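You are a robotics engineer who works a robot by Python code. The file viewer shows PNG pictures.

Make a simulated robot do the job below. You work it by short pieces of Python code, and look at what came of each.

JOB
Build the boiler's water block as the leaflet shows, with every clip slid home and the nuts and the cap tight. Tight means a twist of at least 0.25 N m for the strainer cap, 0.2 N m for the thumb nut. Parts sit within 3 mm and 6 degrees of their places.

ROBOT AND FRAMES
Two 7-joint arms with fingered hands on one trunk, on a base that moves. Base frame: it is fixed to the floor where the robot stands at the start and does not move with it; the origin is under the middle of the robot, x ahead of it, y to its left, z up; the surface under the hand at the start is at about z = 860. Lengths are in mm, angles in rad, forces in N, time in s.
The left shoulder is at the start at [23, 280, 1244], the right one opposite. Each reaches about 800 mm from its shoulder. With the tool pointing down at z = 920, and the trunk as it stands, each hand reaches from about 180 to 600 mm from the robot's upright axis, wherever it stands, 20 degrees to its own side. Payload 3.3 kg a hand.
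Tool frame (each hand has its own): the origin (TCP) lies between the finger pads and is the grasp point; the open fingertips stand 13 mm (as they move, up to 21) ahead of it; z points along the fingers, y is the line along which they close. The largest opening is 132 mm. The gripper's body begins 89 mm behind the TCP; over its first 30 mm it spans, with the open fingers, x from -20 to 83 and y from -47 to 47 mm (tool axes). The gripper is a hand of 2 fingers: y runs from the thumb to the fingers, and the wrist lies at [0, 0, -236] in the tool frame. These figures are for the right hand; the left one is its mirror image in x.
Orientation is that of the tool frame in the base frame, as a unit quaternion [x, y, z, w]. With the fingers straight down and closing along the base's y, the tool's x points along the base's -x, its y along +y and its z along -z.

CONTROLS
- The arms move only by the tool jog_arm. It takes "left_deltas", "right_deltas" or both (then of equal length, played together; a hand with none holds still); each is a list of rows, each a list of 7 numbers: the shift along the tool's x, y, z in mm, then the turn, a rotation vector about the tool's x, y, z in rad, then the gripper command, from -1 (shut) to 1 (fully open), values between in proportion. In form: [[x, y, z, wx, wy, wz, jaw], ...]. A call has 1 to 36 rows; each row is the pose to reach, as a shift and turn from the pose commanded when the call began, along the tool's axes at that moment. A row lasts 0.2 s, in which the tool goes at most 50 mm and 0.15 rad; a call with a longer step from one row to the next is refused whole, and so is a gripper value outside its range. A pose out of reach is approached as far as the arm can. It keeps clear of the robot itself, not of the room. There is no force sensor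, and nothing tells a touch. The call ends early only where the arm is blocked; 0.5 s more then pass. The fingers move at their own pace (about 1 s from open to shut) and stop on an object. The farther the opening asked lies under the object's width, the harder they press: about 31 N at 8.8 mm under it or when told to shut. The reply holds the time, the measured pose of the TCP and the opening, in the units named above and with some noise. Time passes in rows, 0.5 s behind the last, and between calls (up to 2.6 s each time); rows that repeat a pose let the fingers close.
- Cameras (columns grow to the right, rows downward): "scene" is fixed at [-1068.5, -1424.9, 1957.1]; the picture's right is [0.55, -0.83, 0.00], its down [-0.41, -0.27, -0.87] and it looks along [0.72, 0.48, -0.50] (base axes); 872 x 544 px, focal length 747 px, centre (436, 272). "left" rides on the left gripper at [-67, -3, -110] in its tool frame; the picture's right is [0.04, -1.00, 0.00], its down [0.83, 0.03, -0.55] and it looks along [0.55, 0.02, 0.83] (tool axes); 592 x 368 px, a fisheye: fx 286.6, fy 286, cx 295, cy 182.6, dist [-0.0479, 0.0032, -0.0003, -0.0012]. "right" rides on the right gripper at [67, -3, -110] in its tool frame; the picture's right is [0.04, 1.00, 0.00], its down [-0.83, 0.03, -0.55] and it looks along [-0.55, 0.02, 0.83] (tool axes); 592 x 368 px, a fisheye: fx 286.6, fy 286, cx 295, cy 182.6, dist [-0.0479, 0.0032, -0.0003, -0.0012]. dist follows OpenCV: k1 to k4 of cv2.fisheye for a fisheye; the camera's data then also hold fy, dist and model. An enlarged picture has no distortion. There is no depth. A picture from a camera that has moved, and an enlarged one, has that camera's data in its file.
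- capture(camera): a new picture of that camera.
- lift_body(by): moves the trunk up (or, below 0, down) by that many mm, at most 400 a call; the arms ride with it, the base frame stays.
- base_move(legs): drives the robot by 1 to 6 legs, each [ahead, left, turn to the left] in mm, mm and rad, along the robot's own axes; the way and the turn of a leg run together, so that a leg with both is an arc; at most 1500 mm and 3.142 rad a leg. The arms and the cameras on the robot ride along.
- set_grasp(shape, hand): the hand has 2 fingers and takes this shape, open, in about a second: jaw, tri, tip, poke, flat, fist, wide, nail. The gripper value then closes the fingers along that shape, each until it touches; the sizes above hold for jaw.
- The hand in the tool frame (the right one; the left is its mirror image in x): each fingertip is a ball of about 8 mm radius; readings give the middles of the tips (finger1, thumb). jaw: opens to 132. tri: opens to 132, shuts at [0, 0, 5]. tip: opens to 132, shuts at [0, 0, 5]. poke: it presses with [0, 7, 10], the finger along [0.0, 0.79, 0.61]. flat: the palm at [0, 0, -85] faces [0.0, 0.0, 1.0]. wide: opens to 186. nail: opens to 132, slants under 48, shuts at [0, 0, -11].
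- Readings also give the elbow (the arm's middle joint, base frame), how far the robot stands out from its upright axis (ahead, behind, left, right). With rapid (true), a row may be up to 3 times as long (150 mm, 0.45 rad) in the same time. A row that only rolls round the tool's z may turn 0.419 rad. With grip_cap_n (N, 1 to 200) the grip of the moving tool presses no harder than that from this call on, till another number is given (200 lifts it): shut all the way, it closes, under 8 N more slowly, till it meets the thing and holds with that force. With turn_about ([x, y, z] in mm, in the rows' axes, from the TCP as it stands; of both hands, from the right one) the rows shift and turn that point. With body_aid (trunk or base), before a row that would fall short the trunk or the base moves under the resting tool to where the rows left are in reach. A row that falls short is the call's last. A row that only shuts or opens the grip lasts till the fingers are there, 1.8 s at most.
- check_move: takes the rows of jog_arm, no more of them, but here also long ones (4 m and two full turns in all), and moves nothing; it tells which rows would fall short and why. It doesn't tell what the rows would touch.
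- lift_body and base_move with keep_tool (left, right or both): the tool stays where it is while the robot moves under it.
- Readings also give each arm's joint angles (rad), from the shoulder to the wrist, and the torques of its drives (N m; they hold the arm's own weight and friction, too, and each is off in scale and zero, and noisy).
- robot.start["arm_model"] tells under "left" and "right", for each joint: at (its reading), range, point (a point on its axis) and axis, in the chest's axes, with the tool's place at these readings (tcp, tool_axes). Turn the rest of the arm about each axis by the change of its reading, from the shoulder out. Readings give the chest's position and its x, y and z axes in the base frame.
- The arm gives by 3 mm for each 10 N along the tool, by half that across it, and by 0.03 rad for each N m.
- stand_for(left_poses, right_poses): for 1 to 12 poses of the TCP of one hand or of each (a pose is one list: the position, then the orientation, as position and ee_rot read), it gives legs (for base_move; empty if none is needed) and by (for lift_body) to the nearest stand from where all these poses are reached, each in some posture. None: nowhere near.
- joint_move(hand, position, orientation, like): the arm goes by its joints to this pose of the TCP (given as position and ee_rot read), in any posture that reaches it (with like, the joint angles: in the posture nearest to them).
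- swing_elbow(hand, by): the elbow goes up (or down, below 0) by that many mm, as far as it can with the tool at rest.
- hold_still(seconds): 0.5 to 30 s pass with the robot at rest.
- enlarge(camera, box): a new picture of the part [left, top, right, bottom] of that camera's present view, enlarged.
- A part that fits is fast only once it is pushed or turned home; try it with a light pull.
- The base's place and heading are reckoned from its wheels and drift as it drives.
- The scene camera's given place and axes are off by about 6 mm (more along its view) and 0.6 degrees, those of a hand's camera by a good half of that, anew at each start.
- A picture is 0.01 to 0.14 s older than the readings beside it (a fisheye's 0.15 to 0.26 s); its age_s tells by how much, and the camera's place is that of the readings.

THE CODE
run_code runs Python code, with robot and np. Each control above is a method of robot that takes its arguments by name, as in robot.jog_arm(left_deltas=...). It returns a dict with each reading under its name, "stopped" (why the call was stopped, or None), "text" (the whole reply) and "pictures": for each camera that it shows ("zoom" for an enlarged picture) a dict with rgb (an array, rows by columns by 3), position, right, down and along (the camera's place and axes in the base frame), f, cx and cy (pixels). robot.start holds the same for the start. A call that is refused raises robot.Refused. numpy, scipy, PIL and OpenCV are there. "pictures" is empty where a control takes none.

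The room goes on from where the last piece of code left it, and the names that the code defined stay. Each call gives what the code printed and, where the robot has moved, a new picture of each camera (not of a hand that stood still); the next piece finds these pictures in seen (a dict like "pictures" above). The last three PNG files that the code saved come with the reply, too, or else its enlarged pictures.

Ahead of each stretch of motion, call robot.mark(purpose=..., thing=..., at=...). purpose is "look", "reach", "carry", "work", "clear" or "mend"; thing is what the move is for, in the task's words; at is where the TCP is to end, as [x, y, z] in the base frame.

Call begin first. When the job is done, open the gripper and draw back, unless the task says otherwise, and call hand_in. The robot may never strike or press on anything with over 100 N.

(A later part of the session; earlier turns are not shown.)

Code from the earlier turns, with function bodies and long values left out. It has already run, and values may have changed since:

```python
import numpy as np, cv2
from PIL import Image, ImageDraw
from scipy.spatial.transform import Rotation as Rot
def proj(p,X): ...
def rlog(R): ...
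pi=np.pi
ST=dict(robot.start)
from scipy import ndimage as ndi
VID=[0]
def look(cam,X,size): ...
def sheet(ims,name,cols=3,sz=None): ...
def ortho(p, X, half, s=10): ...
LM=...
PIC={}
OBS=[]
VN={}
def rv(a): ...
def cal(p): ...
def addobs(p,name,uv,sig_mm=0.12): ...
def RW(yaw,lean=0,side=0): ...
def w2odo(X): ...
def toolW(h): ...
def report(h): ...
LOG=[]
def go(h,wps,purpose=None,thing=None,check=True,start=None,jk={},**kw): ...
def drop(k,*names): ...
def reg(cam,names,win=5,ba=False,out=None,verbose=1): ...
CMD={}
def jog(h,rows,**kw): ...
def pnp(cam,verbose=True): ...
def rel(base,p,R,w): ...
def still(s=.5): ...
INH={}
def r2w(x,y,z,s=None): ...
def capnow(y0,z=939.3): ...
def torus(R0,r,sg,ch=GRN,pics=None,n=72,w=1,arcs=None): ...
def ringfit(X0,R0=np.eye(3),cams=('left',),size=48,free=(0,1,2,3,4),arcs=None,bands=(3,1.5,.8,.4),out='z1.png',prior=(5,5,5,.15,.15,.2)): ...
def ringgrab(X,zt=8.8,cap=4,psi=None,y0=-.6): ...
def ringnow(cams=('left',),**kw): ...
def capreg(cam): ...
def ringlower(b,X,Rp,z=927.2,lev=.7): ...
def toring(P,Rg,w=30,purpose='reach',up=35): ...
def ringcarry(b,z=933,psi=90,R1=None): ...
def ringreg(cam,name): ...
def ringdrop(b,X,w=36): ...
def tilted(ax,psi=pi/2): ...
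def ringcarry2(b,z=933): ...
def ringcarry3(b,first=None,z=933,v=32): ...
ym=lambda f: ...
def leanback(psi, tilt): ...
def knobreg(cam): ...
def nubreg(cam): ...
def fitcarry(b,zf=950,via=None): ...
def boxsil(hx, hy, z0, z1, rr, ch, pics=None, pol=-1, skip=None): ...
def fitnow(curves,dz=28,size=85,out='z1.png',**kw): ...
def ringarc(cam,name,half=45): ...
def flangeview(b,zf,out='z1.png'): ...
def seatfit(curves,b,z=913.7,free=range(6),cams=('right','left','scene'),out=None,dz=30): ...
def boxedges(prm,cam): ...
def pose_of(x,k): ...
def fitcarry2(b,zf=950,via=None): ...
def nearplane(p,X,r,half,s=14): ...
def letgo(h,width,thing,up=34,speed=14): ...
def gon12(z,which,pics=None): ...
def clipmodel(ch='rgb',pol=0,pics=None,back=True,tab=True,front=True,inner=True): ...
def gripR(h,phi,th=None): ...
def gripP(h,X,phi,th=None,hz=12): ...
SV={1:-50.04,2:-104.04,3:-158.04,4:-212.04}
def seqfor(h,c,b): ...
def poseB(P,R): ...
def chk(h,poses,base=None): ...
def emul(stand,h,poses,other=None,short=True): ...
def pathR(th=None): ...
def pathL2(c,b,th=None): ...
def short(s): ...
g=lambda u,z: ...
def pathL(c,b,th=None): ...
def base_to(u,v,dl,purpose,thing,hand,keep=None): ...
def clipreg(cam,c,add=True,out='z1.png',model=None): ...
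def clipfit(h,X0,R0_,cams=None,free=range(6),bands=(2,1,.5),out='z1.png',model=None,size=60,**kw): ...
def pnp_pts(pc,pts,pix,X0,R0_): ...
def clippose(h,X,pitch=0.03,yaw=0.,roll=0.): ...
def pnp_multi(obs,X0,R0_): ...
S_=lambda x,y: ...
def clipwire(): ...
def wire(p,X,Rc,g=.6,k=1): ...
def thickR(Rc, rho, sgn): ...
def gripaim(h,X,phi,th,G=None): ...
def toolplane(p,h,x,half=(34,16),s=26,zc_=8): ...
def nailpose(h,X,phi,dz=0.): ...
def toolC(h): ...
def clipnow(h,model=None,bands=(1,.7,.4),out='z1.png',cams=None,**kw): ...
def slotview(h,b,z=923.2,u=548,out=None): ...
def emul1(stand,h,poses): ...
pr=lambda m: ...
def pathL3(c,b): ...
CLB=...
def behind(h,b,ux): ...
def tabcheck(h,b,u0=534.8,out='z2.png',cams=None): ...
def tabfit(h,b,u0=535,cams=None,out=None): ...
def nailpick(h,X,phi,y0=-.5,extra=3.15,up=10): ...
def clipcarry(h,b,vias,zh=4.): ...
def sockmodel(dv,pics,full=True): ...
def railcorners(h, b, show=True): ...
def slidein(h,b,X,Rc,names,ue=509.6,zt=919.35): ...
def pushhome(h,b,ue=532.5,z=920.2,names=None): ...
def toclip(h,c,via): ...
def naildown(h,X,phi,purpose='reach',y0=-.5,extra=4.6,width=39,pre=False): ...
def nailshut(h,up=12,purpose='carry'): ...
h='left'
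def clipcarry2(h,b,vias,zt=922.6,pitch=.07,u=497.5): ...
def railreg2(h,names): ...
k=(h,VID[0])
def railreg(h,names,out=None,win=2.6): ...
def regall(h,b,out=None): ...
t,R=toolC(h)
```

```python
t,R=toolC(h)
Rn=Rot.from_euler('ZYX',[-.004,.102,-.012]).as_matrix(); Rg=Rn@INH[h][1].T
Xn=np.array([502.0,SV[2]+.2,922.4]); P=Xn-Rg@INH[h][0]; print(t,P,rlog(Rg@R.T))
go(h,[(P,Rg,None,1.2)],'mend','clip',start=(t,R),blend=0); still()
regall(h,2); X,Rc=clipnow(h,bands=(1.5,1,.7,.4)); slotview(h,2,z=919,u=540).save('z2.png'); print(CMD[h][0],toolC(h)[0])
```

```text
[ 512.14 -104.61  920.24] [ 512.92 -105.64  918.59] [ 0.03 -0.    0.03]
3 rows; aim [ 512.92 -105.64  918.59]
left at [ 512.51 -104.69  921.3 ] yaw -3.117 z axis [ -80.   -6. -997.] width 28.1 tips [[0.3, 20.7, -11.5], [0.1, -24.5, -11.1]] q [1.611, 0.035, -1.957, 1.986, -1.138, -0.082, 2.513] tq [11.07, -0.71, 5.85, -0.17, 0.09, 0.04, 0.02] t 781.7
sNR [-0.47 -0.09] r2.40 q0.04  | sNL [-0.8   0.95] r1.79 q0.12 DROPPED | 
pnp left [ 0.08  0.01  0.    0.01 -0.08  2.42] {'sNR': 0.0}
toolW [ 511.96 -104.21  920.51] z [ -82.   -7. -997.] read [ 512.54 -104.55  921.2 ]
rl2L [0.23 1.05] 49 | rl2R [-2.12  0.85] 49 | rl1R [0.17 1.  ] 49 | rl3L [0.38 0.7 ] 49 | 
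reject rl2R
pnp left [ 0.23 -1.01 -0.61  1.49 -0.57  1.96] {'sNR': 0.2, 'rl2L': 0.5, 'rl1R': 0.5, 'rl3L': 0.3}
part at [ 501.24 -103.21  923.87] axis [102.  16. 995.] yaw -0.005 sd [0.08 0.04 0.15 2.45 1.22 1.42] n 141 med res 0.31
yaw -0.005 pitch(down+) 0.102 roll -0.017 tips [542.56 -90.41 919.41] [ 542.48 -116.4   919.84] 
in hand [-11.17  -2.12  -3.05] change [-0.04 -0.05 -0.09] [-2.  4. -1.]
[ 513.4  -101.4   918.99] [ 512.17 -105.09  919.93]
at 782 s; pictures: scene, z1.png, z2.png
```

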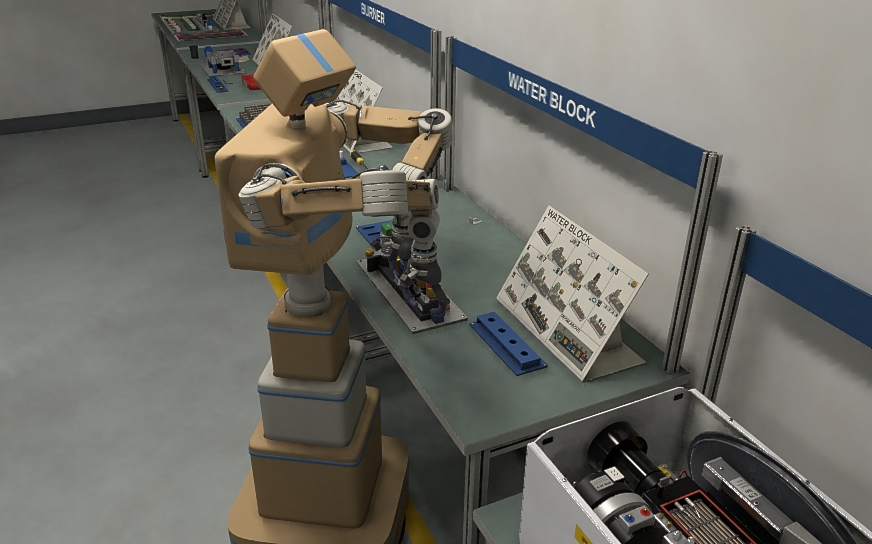

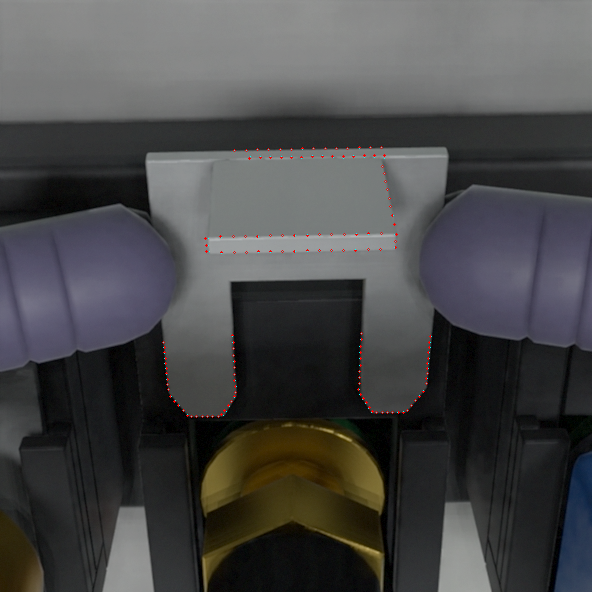

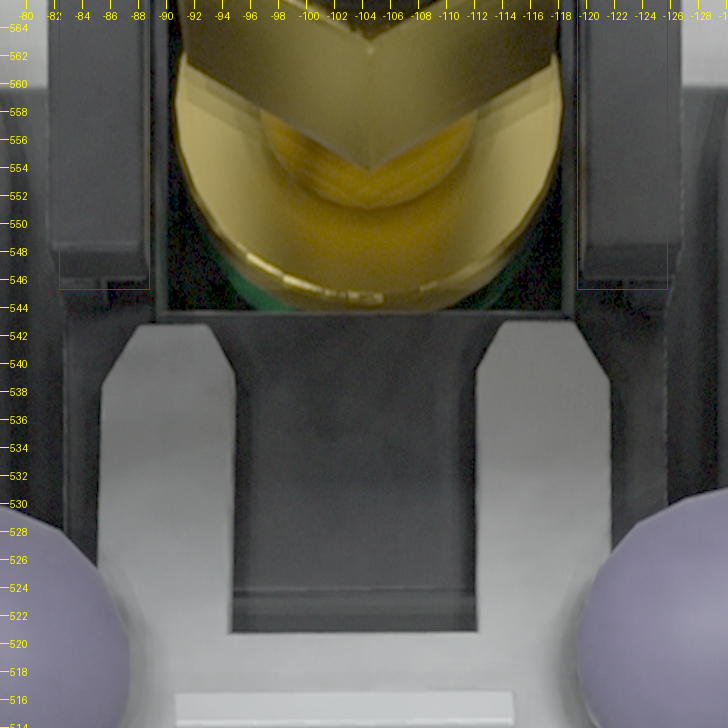

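```python
t,R=toolC(h)
go(h,[(t+[1.2,-.2,-1.3],None,None,1.2),(t+[9.4,-.2,-1.3],None,None,2.2)],'work','clip',start=(t,R),blend=0); still()
regall(h,2,'z3.png'); t,R=toolC(h); INH[h]=(INH[h][0]+[0,0,.5],R.T@Rot.from_euler('ZYX',[0,.055,0]).as_matrix())
X,Rc=clipnow(h,model=CLB,bands=(2,1.5,1,.7,.4)); slotview(h,2,z=919,u=540).save('z2.png'); print(CMD[h][0],toolC(h)[0])
```

```text
8 rows; aim [ 521.57 -105.29  918.63]
left at [ 522.38 -105.54  918.9 ] yaw -3.117 z axis [ -80.   -6. -997.] width 27.8 tips [[0.3, 20.7, -11.5], [0.1, -24.5, -11.1]] q [1.609, 0.054, -1.963, 1.965, -1.133, -0.075, 2.473] tq [10.95, -0.17, 5.2, -0.38, 0.17, -0.07, -0.06] t 784.1
sNR [ 0.87 -0.3 ] r2.39 q0.01  | sNL [ 0.56 -1.23] r1.76 q0.12 DROPPED | 
pnp left [-0.18  0.18 -0.13  0.32  0.18 -4.09] {'sNR': 0.0}
toolW [ 522.33 -106.23  917.29] z [ -80.   -5. -997.] read [ 522.55 -105.43  918.8 ]
rl2L [-1.58 -0.65] 45 | rl2R [-1.73 -0.4 ] 45 | rl1R [ 0.73 -0.7 ] 45 | rl3L [ 0.52 -0.05] 45 | 
reject rl1R
reject rl3L
pnp left [  0.77   1.33   0.75  -0.19  -0.01 -11.08] {'sNR': 0.3, 'rl2L': 1.2, 'rl2R': 1.5}
part at [ 512.14 -103.39  921.38] axis [  26.   17. 1000.] yaw -0.013 sd [0.08 0.05 0.16 3.84 1.73 1.96] n 115 med res 0.30
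yaw -0.013 pitch(down+) 0.026 roll -0.017 tips [553.78 -90.92 920.08] [ 553.46 -116.91  920.54] 
in hand [-11.34  -2.26  -2.32] change [-0.18 -0.14  0.22] [-17.  29.  13.]
[ 522.8  -101.61  917.7 ] [ 523.28 -105.54  918.17]
at 785 s; pictures: scene, left, z3.png, z1.png, z2.png
```

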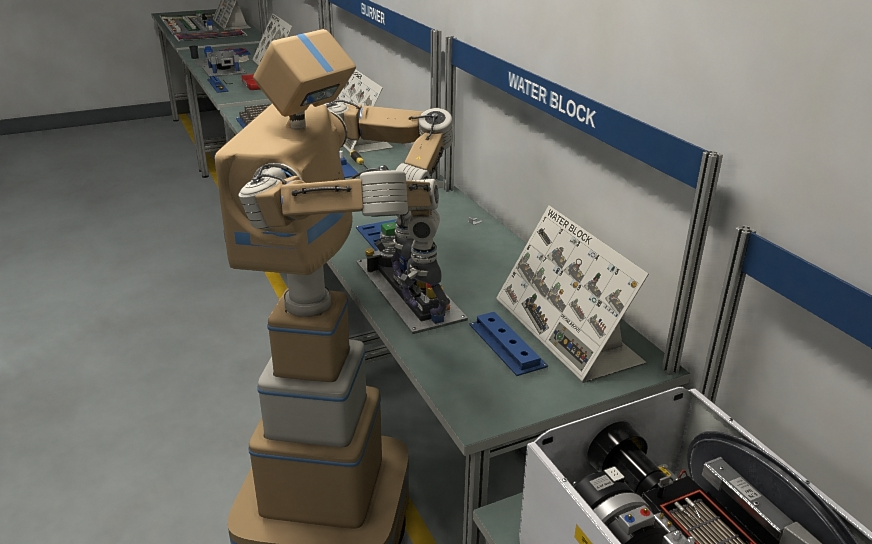

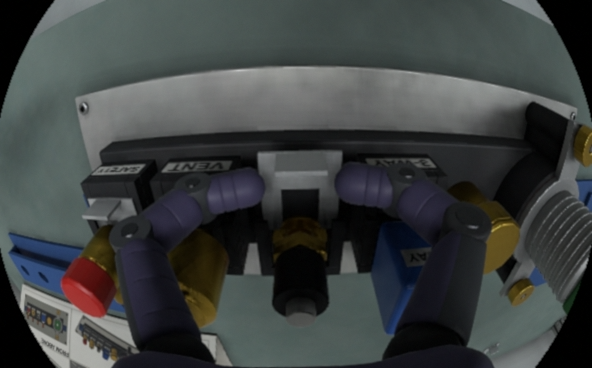

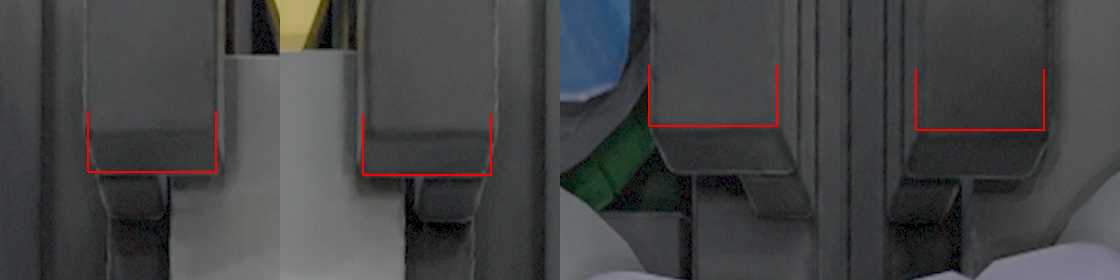

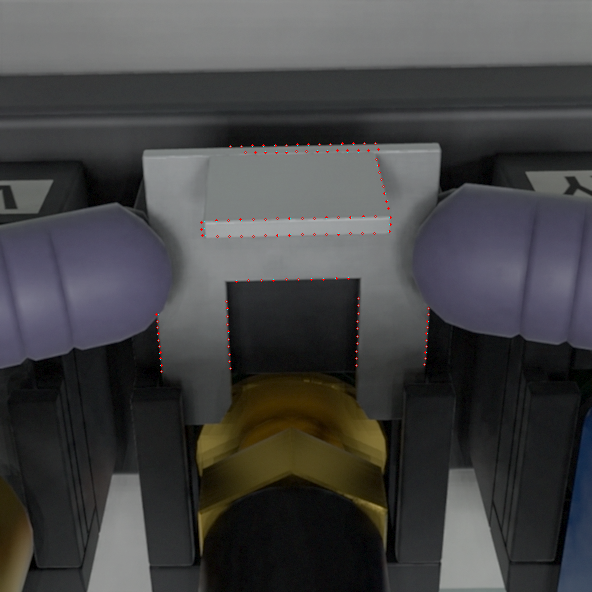

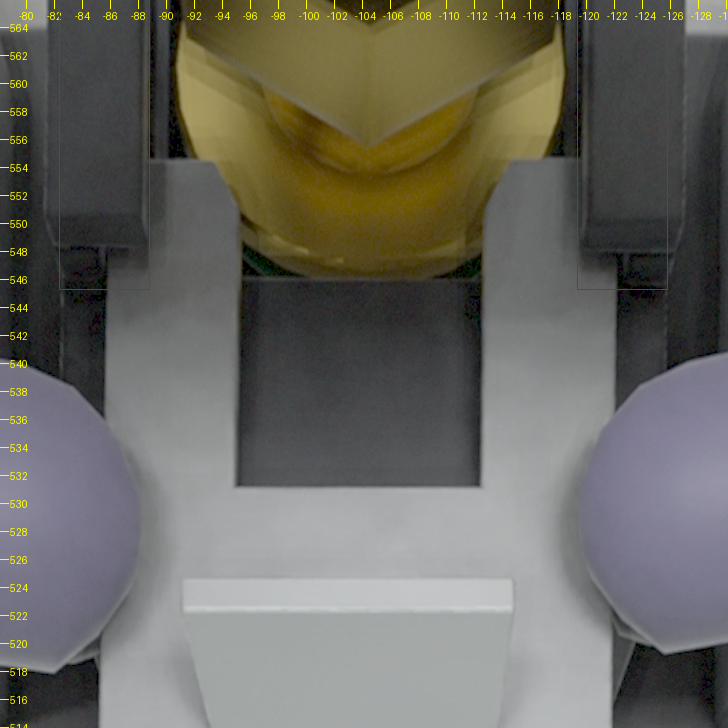

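```python
behind(h,2,510.0)
reg(h,['sNR','sNL']); tabcheck(h,2,u0=510.2); print(toolW(h)[0],ST['left_fingertips'])
```

```text
left at [ 495.13 -106.23  920.  ] yaw -3.125 z axis [    1.     4. -1000.] width 0.0 tips [[0.6, 3.8, -11.0], [0.4, -7.0, -11.3]] q [1.609, -0.089, -1.953, 2.007, -1.21, -0.131, 2.658] tq [10.35, -0.45, 4.8, -0.05, -0.04, -0.03, -0.03] t 790.0
sNR [1.15 0.15] r2.39 q0.04  | sNL [0.3 0.7] r2.26 q0.04  | 
pnp left [-0.66 -0.12 -0.15 -0.25  0.64 -2.18] {'sNR': 0.0, 'sNL': 0.0}
toolW [ 495.26 -105.35  918.94] z [   -2.     3. -1000.] read [ 495.13 -106.23  920.  ]
[ 495.26 -105.35  918.94] [[0.6, 3.8, -11.0], [0.4, -7.0, -11.3]]
at 790 s; pictures: scene, left, z2.png
```

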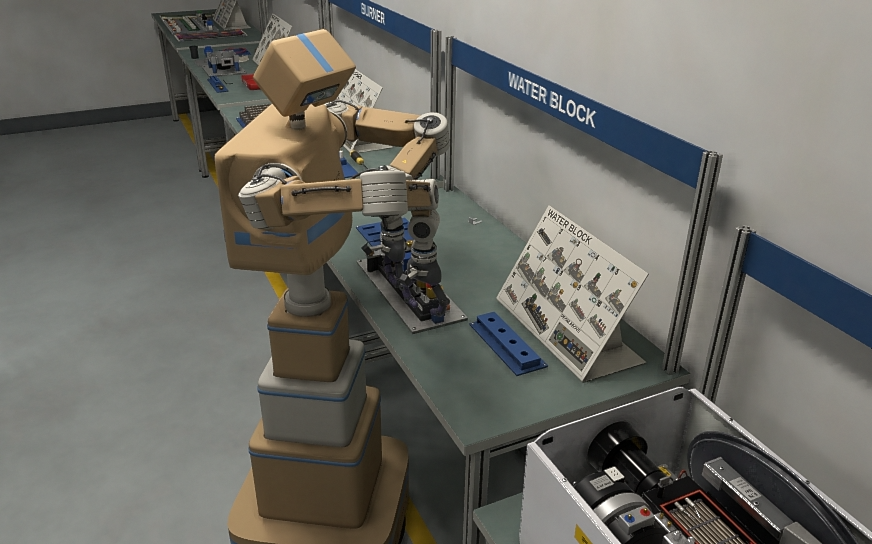

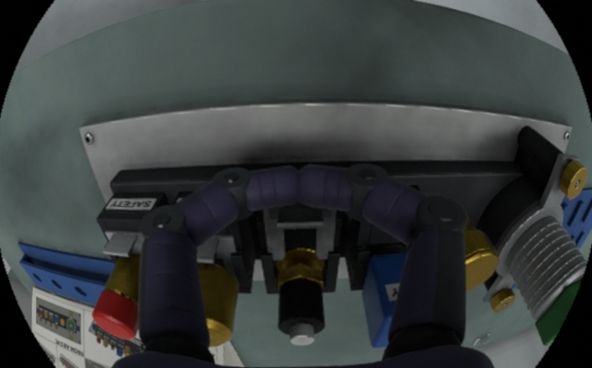

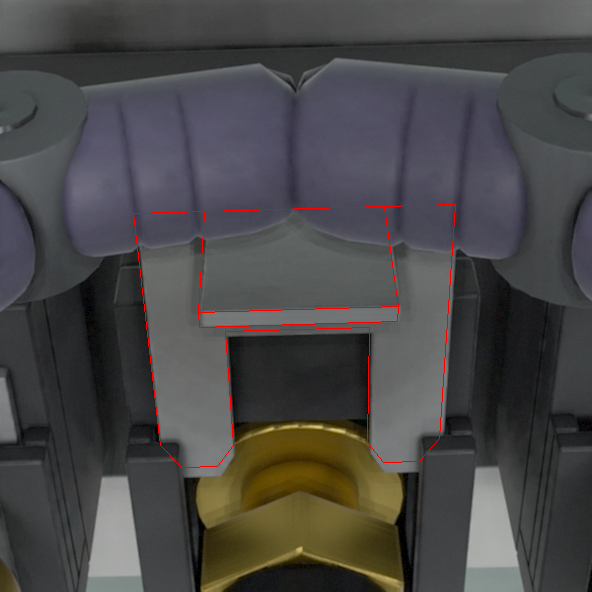

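```python
def pushhome2(h,b,lean=.08,ue=532.5,z=920.2):
    t,R=toolW(h); Rv=Rot.from_euler('y',-lean).as_matrix()@RW(pi); fy=(ST[h+'_fingertips'][0][1]+ST[h+'_fingertips'][1][1])/2; v=SV[b]-(Rv@[0,fy,0])[1]; tq0=np.array(ST[h+'_joint torques']); du=11*lean
    print('z axis',Rv[:,2])
    go(h,[([t[0]+5,v,z],Rv,None,4),([524+du,v,z],None,None,5),([ue+du,v,z],None,None,3)],'work','clip',blend=[2,0]); still()
    print('torque change',np.array(ST[h+'_joint torques'])-tq0); reg(h,['sNR','sNL'])
print((Rot.from_euler('y',-.08).as_matrix()@RW(pi))[:,2])
```

```text
[ 0.08  0.   -1.  ]
at 790 s; pictures: none, as the robot has not moved
```

```python
pushhome2(h,2); tabcheck(h,2,u0=534.8); print(tabfit(h,2,u0=535,out='z1.png'))
```

```text
z axis [ 0.08  0.   -1.  ]
12 rows; aim [ 533.38 -105.64  920.2 ]
left at [ 529.23 -105.97  922.  ] yaw 3.139 z axis [  76.    4. -997.] width 0.0 tips [[0.6, 3.8, -11.0], [0.4, -7.0, -11.3]] q [1.637, -0.065, -1.981, 1.986, -1.232, -0.148, 2.595] tq [13.63, 2.69, 3.32, -3.23, -2.75, -1.32, 0.03] t 792.8
torque change [ 3.05  2.89 -1.82 -2.54 -2.76 -1.26  0.  ]
sNR [-0.45 -0.24] r2.37 q0.04  | sNL [-0.1  -1.62] r1.74 q0.14 DROPPED | 
pnp left [ 0.07  0.08 -0.04  0.12 -0.05  2.45] {'sNR': 0.0}
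toolW [ 529.06 -106.68  920.14] z [  73.    0. -997.] read [ 529.28 -106.05  922.  ]
part at [ 534.28 -104.03  918.95] axis [   0.    0. 1000.] yaw -0.007 sd [0.06 5.   5.88] n 20 med res 0.50
[ 534.28 -104.03  918.95]
at 793 s; pictures: scene, left, z2.png, z1.png
```

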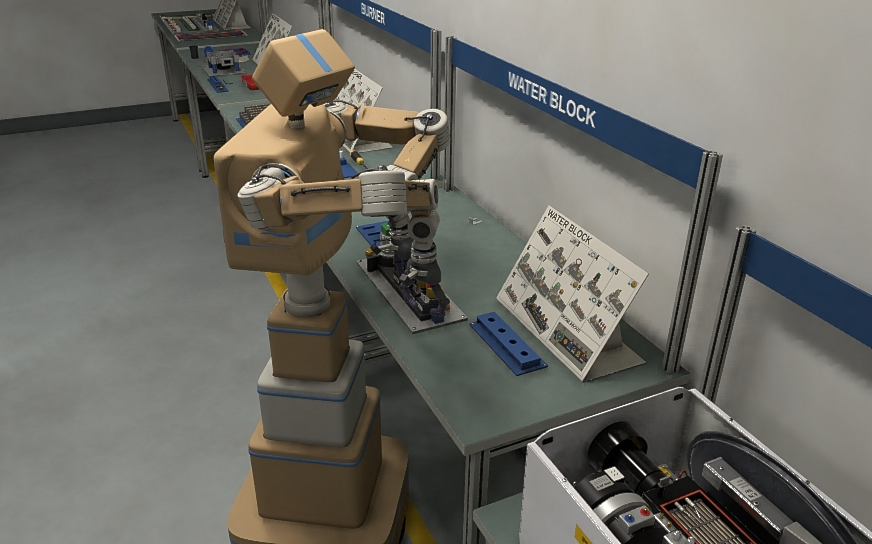

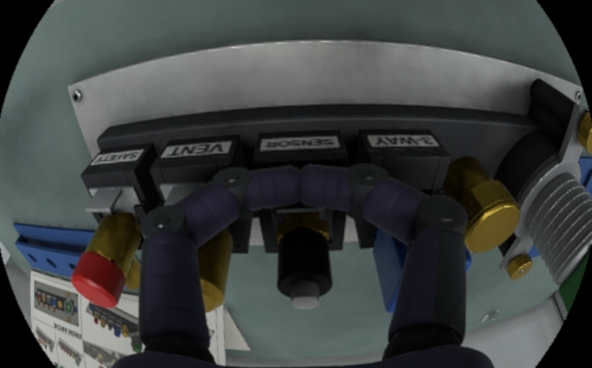

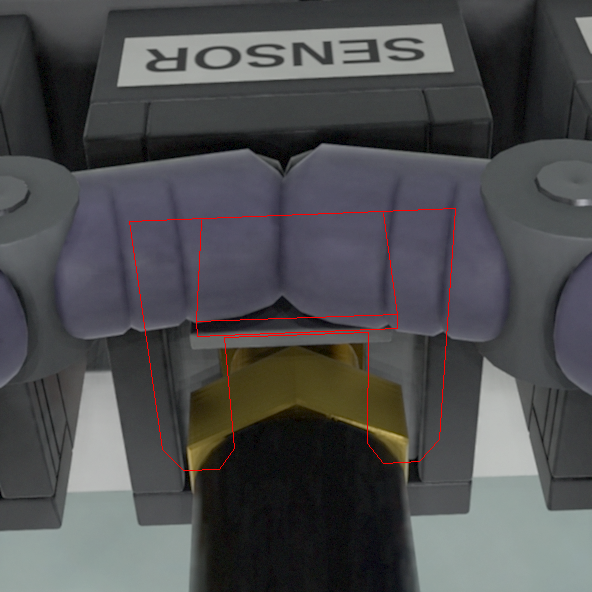

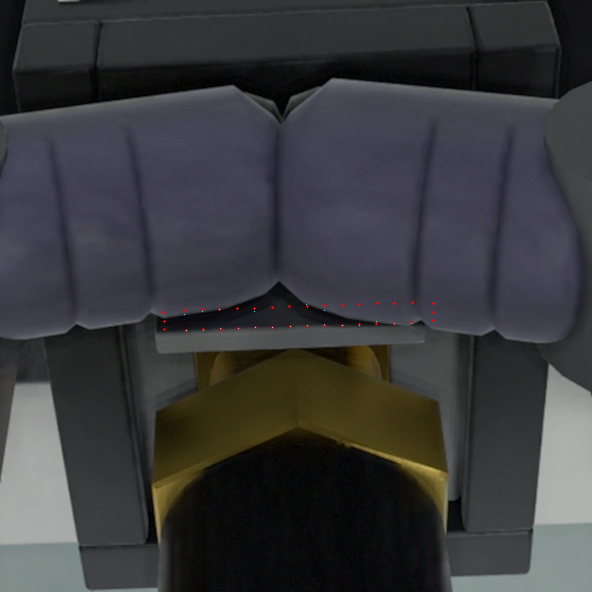

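```python
X,phi=toclip(h,3,[[680,-50,995],[830,150,935]]); print(X,phi)
```

```text
24 rows; aim [939.96 273.   867.6 ]
left at [948.45 276.76 871.2 ] yaw -2.857 z axis [    7.    -1. -1000.] width 36.0 tips [[0.0, 26.4, -11.6], [0.1, -28.3, -10.6]] q [1.316, 0.7, -2.546, 0.298, -0.716, 0.913, 1.018] tq [12.14, 2.62, 1.2, -4.52, -0.09, -0.22, -0.14] t 798.6
tS2 fail DecompressionBombError('Image size (2102726880 pix | sFL [5. 5.] r2.21 qnan DROPPED | 
toolW [949.08 276.98 870.87] z [    7.    -0. -1000.] read [948.54 276.81 871.2 ]
part at [932.34 272.73 860.64] axis [   0.    0. 1000.] yaw 0.289 sd [0.06 0.04 0.11 1.27] n 141 med res 0.30
in tool [-17.9   -0.6    9.79] [[0.0, 26.4, -11.6], [0.1, -28.3, -10.6]]
[932.34 272.73 860.64] 0.2894900162897327
at 799 s; pictures: scene, left, z1.png
```

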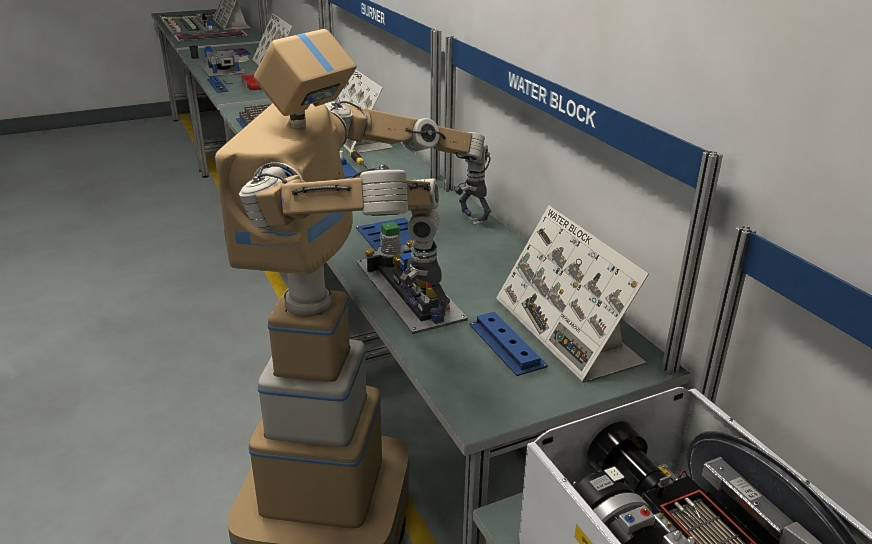

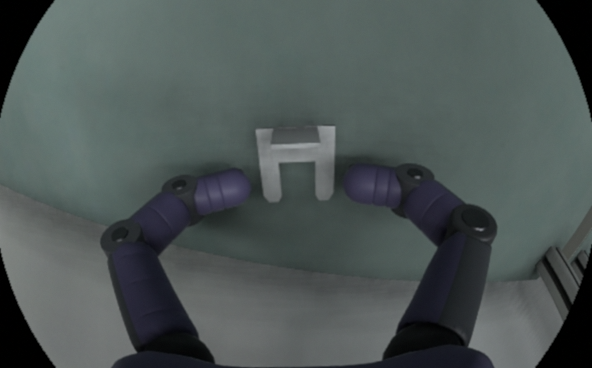

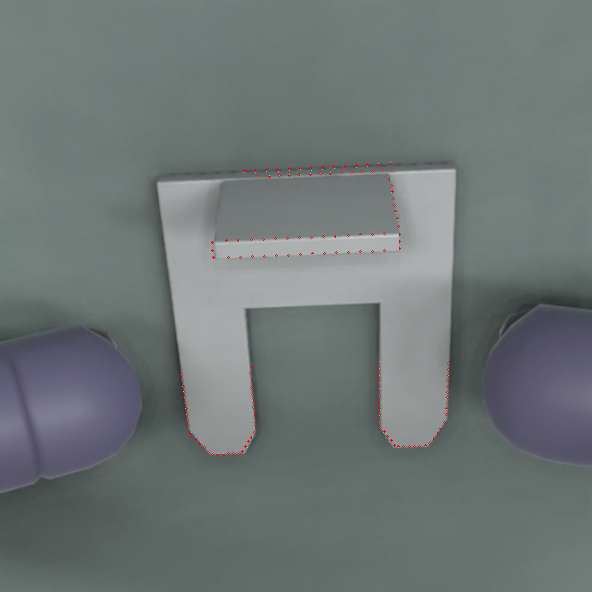

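```python
X,Rc=naildown(h,X,phi); print(X,Rot.from_matrix(Rc).as_euler('ZYX'))
```

```text
8 rows; aim [940.92 274.77 856.04]
left at [939.41 274.33 857.5 ] yaw -2.851 z axis [    5.    -2. -1000.] width 36.1 tips [[0.0, 26.4, -11.6], [0.1, -28.3, -10.6]] q [1.295, 0.71, -2.449, 0.326, -0.773, 0.833, 0.962] tq [11.49, 2.49, 1.17, -4.42, 0.03, -0.06, -0.04] t 801.2
part at [930.08 272.65 860.93] axis [   0.    0. 1000.] yaw 0.288 sd [0.08 0.05 0.12 1.32] n 142 med res 0.48
in tool [-8.24 -0.46 -3.43] [[0.0, 26.4, -11.6], [0.1, -28.3, -10.6]] [11.63, 3.19, 0.81, -4.62, -0.08, -0.08, 0.01]
[930.08 272.65 860.93] [0.29 0.   0.  ]
at 802 s; pictures: scene, left, z1.png
```

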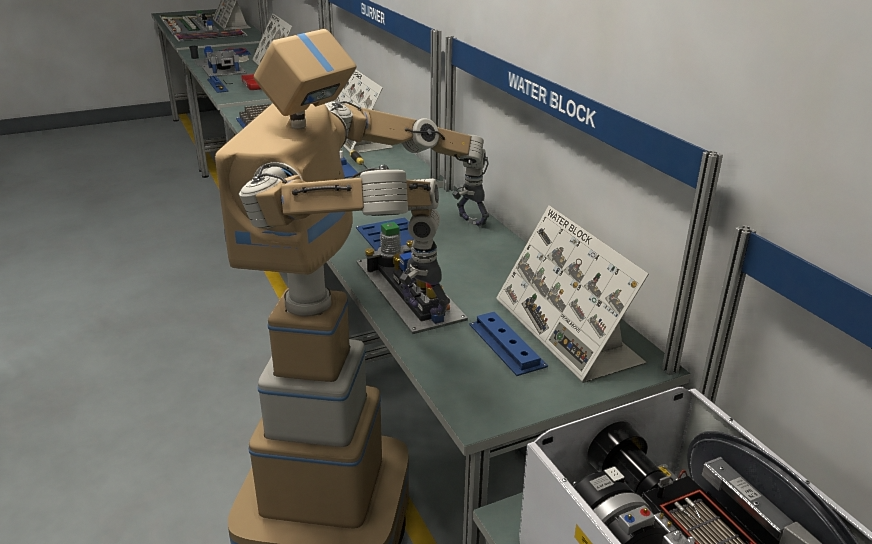

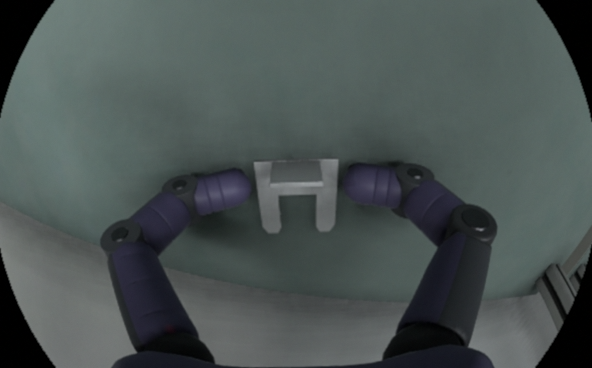

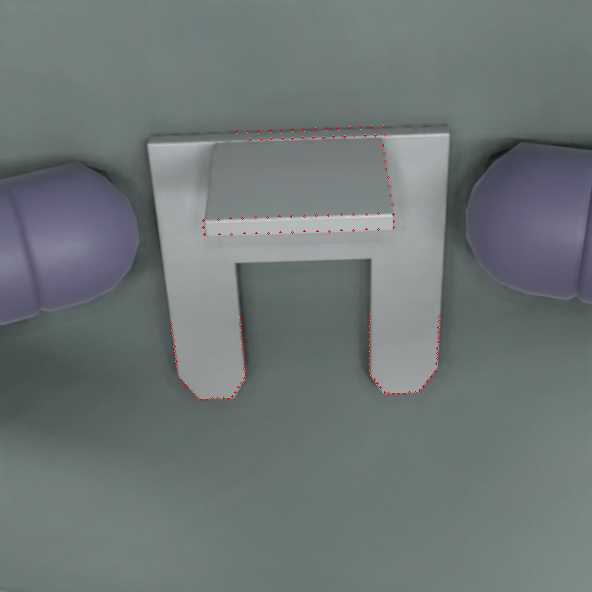

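```python
base=CMD[h]; robot.mark(purpose='reach',thing='clip',at=[float(x) for x in w2odo(toolW(h)[0]+[0,0,-1])])
jog(h,[rel(base,base[0]+[0.3,0.1,-1.1],base[1],39)]); report(h)
X,Rc=nailshut(h)
```

```text
left at [939.31 275.22 857.3 ] yaw -2.851 z axis [    4.    -0. -1000.] width 39.2 tips [[-0.4, 27.3, -10.5], [0.1, -28.3, -10.6]] q [1.292, 0.709, -2.457, 0.321, -0.763, 0.841, 0.97] tq [11.52, 2.21, 1.11, -3.91, -0.06, -0.01, 0.02] t 802.5
left at [940.06 274.63 856.8 ] yaw -2.851 z axis [    4.    -0. -1000.] width 31.0 tips [[-0.1, 23.6, -11.1], [-0.1, -23.9, -10.8]] q [1.29, 0.705, -2.468, 0.316, -0.752, 0.85, 0.983] tq [11.52, 3.3, 0.44, -4.12, -0.21, -0.12, 0.05] t 803.2
left at [938.32 275.28 868.1 ] yaw -2.851 z axis [    4.    -0. -1000.] width 28.8 tips [[-0.4, 22.3, -12.0], [0.0, -23.7, -11.8]] q [1.325, 0.714, -2.391, 0.312, -0.885, 0.805, 0.859] tq [12.15, 1.72, 1.13, -4.31, -0.02, -0.05, 0.0] t 804.8
part at [930.28 273.31 870.47] axis [   6.  -14. 1000.] yaw 0.285 sd [0.09 0.05 0.13 2.3  1.37 1.37] n 142 med res 0.33
yaw 0.285 pitch(down+) 0.002 roll 0.015 tips [966.44 297.46 870.6 ] [973.76 272.51 870.2 ] 
in hand [-8.99 -1.39 -3.53] change [-0.75 -0.93 -0.1 ] [15. -4.  4.]
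at 805 s; pictures: scene, left, z1.png
```

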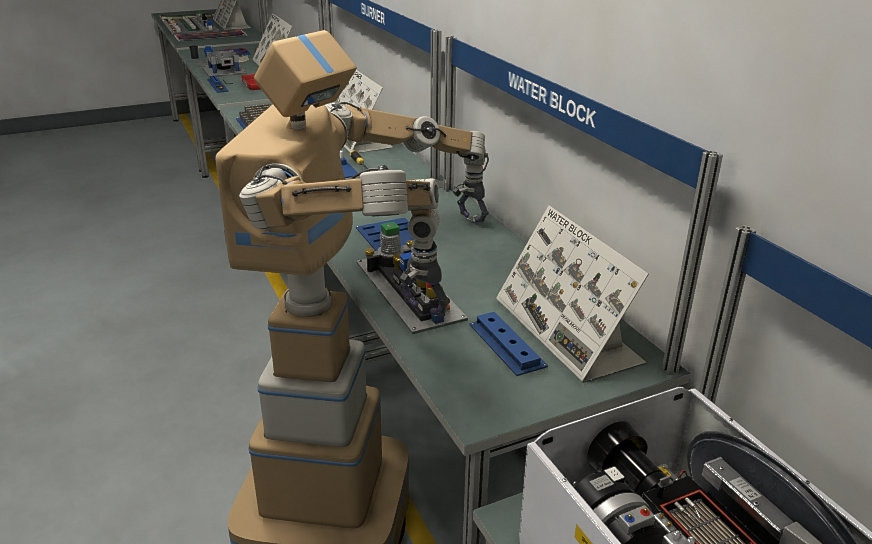

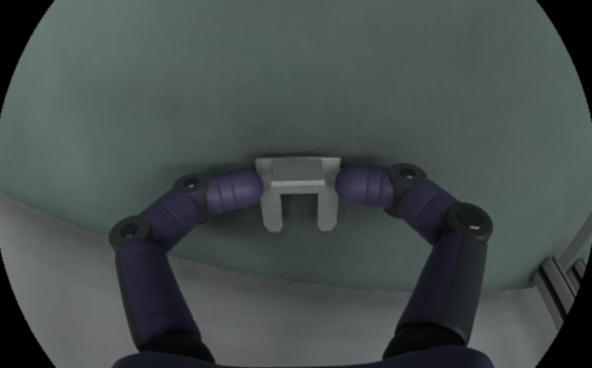

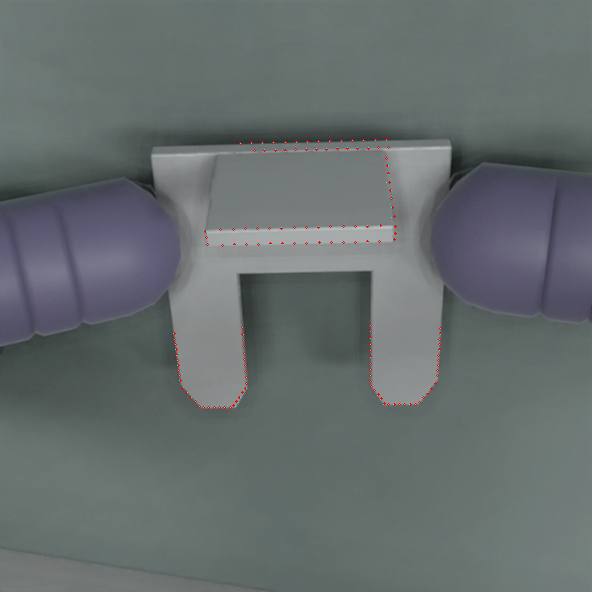

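```python
print({k:LM[k] for k in ['str','studN','studF','shaft']})
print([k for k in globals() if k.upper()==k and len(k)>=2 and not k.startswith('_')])
print(list(PIC.keys())[-10:] if hasattr(PIC,'keys') else len(PIC))
```

```text
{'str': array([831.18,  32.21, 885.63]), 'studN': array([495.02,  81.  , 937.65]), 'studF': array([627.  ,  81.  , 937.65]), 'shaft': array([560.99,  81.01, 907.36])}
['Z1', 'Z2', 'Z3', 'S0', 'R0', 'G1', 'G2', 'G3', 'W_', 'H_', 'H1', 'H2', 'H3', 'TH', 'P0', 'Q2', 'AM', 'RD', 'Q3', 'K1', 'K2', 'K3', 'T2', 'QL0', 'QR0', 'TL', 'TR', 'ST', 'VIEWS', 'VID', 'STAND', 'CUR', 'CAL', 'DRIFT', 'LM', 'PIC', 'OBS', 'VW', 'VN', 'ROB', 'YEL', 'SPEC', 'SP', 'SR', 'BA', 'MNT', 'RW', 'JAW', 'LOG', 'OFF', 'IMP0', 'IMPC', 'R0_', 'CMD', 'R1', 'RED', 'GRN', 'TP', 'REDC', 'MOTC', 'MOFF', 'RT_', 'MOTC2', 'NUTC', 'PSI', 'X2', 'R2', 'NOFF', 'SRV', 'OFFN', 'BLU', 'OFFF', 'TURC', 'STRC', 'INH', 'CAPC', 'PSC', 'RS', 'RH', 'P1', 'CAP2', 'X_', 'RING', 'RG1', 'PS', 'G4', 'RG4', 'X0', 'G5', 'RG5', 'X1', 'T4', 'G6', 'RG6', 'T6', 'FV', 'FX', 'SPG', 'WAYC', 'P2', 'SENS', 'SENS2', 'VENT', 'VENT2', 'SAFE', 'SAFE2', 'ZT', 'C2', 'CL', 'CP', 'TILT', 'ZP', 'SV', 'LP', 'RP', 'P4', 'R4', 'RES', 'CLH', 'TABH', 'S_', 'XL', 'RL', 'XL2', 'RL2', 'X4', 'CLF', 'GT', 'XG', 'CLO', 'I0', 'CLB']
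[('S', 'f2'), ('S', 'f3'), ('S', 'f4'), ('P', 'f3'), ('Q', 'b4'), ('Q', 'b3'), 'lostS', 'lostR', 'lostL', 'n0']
at 805 s; pictures: none, as the robot has not moved
```

```python
print(type(LOG),len(LOG)); print(str(LOG[0])[:400])
print([k for k in LM])
for k in LM:
    if 480<LM[k][0]<640 and -40<LM[k][1]<50: print(k,LM[k])
p=look('scene',[540,0,930],160); Image.fromarray(p['rgb']).save('z1.png')
```

```text
<class 'list'> 223
('left', 37.9, [[0.0, 24.9, 4.8], [0.4, -28.5, 4.1]], 'jaw', 40.0)
['sNR', 'sFR', 'sNL', 'sFL', 'tS1', 'tS2', 'rS1', 'rim', 'brass', 'studN', 'studF', 'shaft', 'imp', 'b1', 'b2', 'b3', 'b4', 'g2', 'g3', 'g4', 'hub', 'nut1', 'nut2', 'str', 'turb', 'cap', 'capT', 'r1', 'r2', 'r3', 'r4', 'knob', 'nub', 'rl1L', 'rl1R', 'rl2L', 'rl2R', 'rl3L', 'rl3R', 'rl4L', 'rl4R']
brass [561.01   5.96 929.61]
capT [561.     6.   939.55]
rl1L [545.3  -31.54 923.2 ]
at 805 s; pictures: z1.png
```

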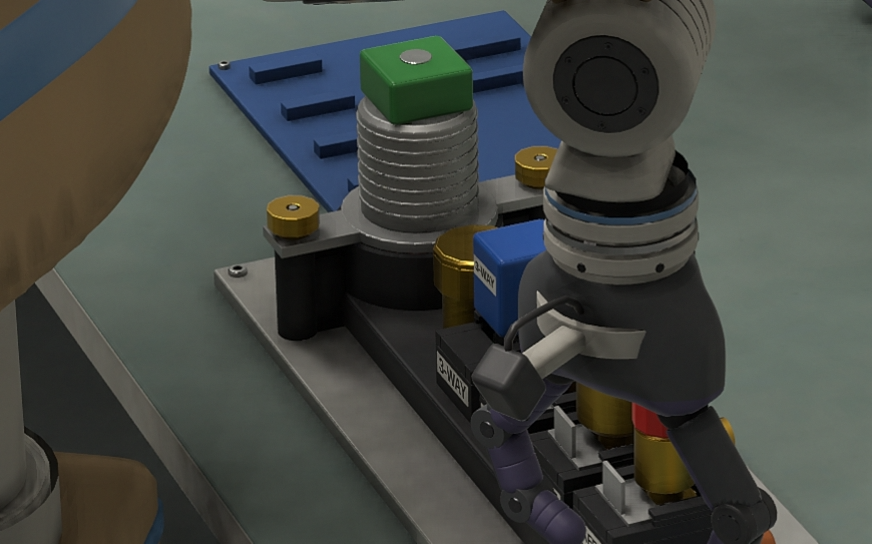

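```python
def clipcarry3(h,b,vias,zt=922.4,pitch=.09,u=495.5):
    t,R=toolW(h); P,Rg=clippose(h,[u,SV[b],zt+41.5*pitch],pitch=pitch); dR=rlog(Rg@R.T)
    wps=[(t+[-6,-4,16],None,None,12)]+[(np.array(p,float),rv(dR*f)@R,None,38) for p,f in vias]
    wps+=[([P[0]+40,P[1]-2,1003],Rg,None,36),([P[0]-12,P[1],997],None,None,24),(P+[-7,0,14],None,None,22),(P,None,None,8)]
    go(h,wps,'carry','clip',blend=[8]+[50]*len(vias)+[20,10,5]); still()
clipcarry3(h,1,[([830,150,935],.25),([680,-45,1000],.75)])
regall(h,1,'z3.png'); X,Rc=clipnow(h,bands=(1.5,1,.7,.4)); slotview(h,1,z=919,u=540).save('z2.png'); print(CMD[h][0],toolC(h)[0])
```

```text
25 rows; aim [504.16 -51.44 921.87]
left at [503.47 -54.   924.2 ] yaw -3.131 z axis [ -89.  -16. -996.] width 28.2 tips [[0.5, 20.6, -10.9], [0.0, -23.7, -11.8]] q [1.611, 0.131, -1.984, 2.227, -1.134, -0.192, 2.618] tq [9.84, -0.97, 5.19, -0.02, 0.1, -0.12, -0.02] t 810.2
sNR [ 1.05 -0.41] r2.36 q0.04  | sNL [1.39 1.98] r2.36 q0.03  | 
pnp left [-0.79 -0.42 -0.92 -0.95  1.05  0.58] {'sNR': 0.0, 'sNL': 0.1}
toolW [502.41 -54.01 922.97] z [ -91.  -17. -996.] read [503.3  -54.11 924.2 ]
rl1L [ 0.33 -0.05] 53 | rl1R [ 0.33 -0.05] 53 | rl2L [0.33 0.  ] 53 | 
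pnp left [-1.09 -0.39 -1.1  -1.02 -0.15  0.53] {'sNR': 1.1, 'sNL': 1.0, 'rl1L': 0.8, 'rl1R': 0.7, 'rl2L': 0.8}
part at [493.73 -52.78 926.56] axis [106.  -4. 994.] yaw 0.008 sd [0.09 0.04 0.15 2.25 1.24 1.37] n 141 med res 0.47
yaw 0.008 pitch(down+) 0.106 roll 0.005 tips [534.89 -39.46 922.22] [535.09 -65.46 922.1 ] 
in hand [-8.81 -1.22 -2.94] change [0.18 0.17 0.59] [  4. -12.  -6.]
[502.94 -50.39 922.73] [502.25 -53.98 922.86]
at 811 s; pictures: scene, left, z3.png, z1.png, z2.png
```

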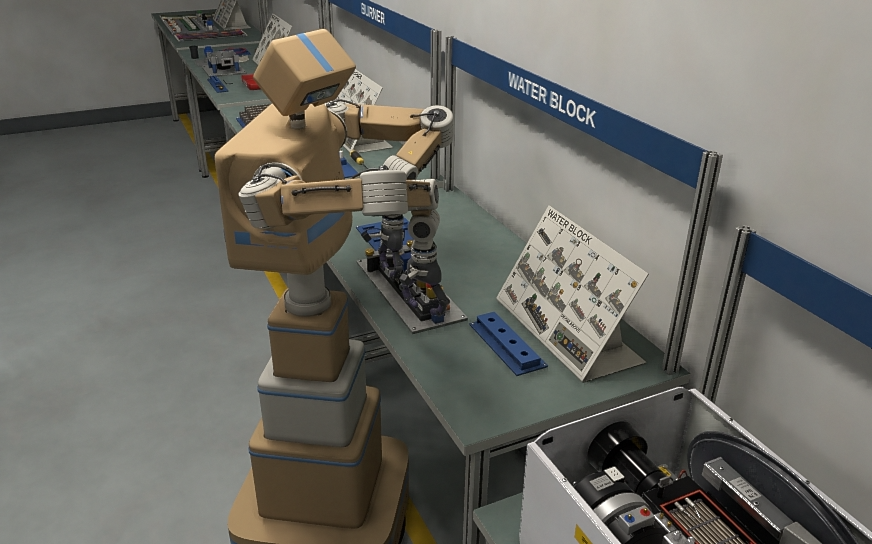

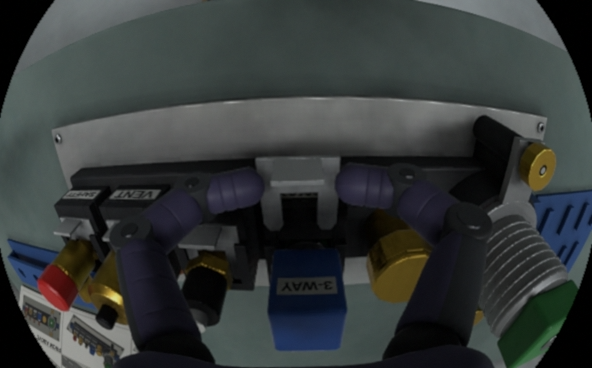

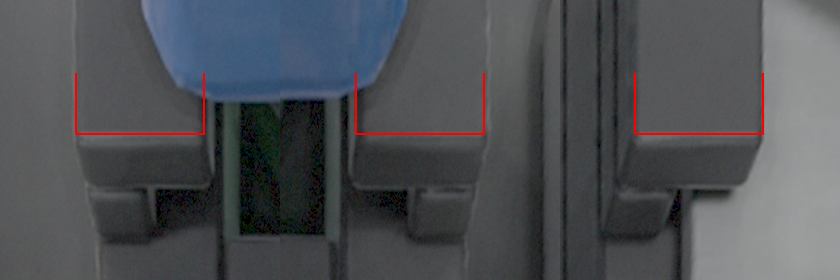

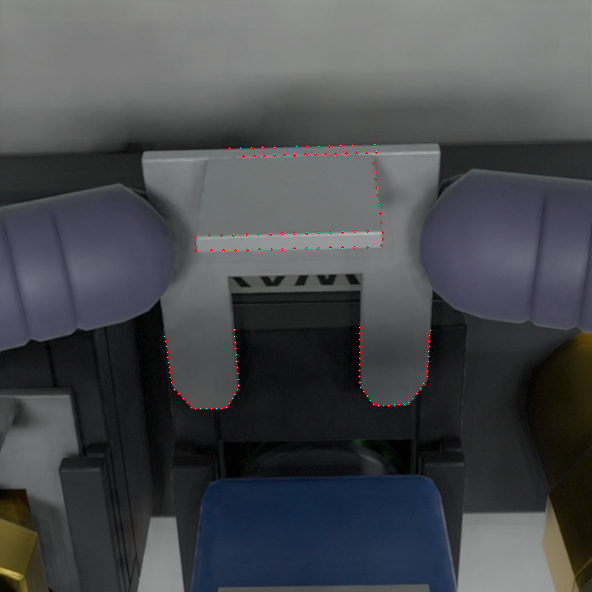

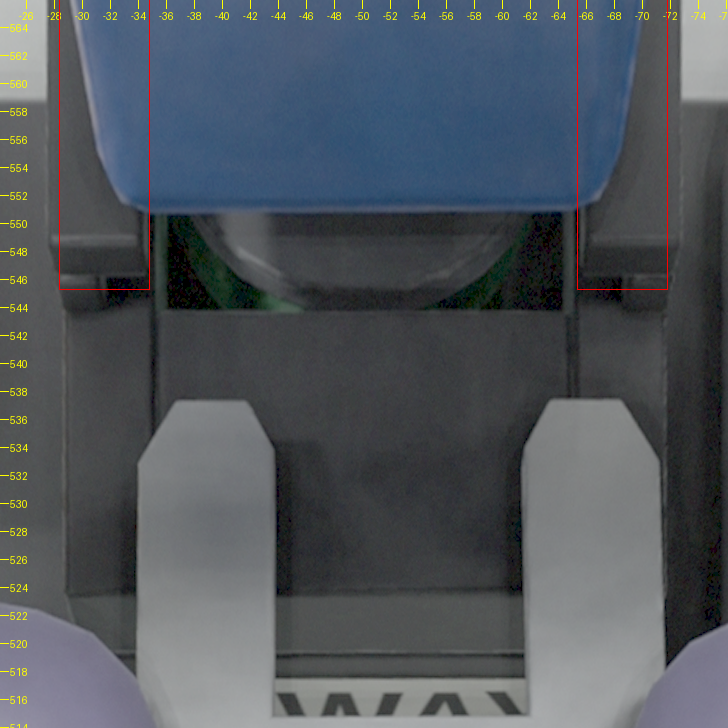

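```python
t,R=toolC(h); P,Rg=clippose(h,[501.0,SV[1]+.3,923.2],pitch=.106,roll=0.); print(t,P,rlog(Rg@R.T))
go(h,[(P+[-4.5,0,1.6],Rg,None,2.5),(P,None,None,2.)],'work','clip',start=(t,R),blend=1); still()
regall(h,1,'z3.png'); X,Rc=clipnow(h,bands=(1.5,1,.7,.4)); slotview(h,1,z=919,u=540).save('z2.png'); print(CMD[h][0],toolC(h)[0])
```

```text
[502.25 -53.98 922.86] [509.52 -51.02 919.51] [-0.   -0.   -0.01]
7 rows; aim [509.52 -51.02 919.51]
left at [510.63 -50.89 920.7 ] yaw 3.141 z axis [ -92.  -15. -996.] width 28.2 tips [[0.5, 20.6, -10.9], [-0.1, -25.0, -10.0]] q [1.604, 0.161, -1.995, 2.222, -1.127, -0.197, 2.571] tq [10.68, 0.31, 5.09, -0.1, 0.11, -0.04, -0.02] t 812.2
sNR [0.81 0.98] r2.34 q0.04  | sNL [-0.39  0.36] r2.34 q0.03  | 
pnp left [-0.22 -0.27  0.24 -0.65  0.12 -3.09] {'sNR': 0.0, 'sNL': 0.0}
toolW [509.79 -50.5  919.48] z [ -92.  -16. -996.] read [510.65 -51.11 920.8 ]
rl1L [0.33 0.05] 50 | rl1R [0.33 0.05] 50 | rl2L [0.33 0.1 ] 50 | 
pnp left [-0.57 -0.38  0.07 -0.39 -1.4  -3.06] {'sNR': 1.2, 'sNL': 1.1, 'rl1L': 0.8, 'rl1R': 0.7, 'rl2L': 0.8}
part at [500.75 -49.38 922.78] axis [ 63.  23. 998.] yaw 0.024 sd [0.09 0.07 0.16 3.04 1.35 1.94] n 129 med res 0.45
yaw 0.024 pitch(down+) 0.063 roll -0.021 tips [541.82 -35.38 919.88] [542.49 -61.37 920.43] 
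in hand [-9.13 -1.15 -2.59] change [-0.32  0.07  0.34] [-28.  44. -24.]
[510.22 -47.43 919.4 ] [509.61 -50.58 919.39]
at 813 s; pictures: scene, left, z3.png, z1.png, z2.png
```

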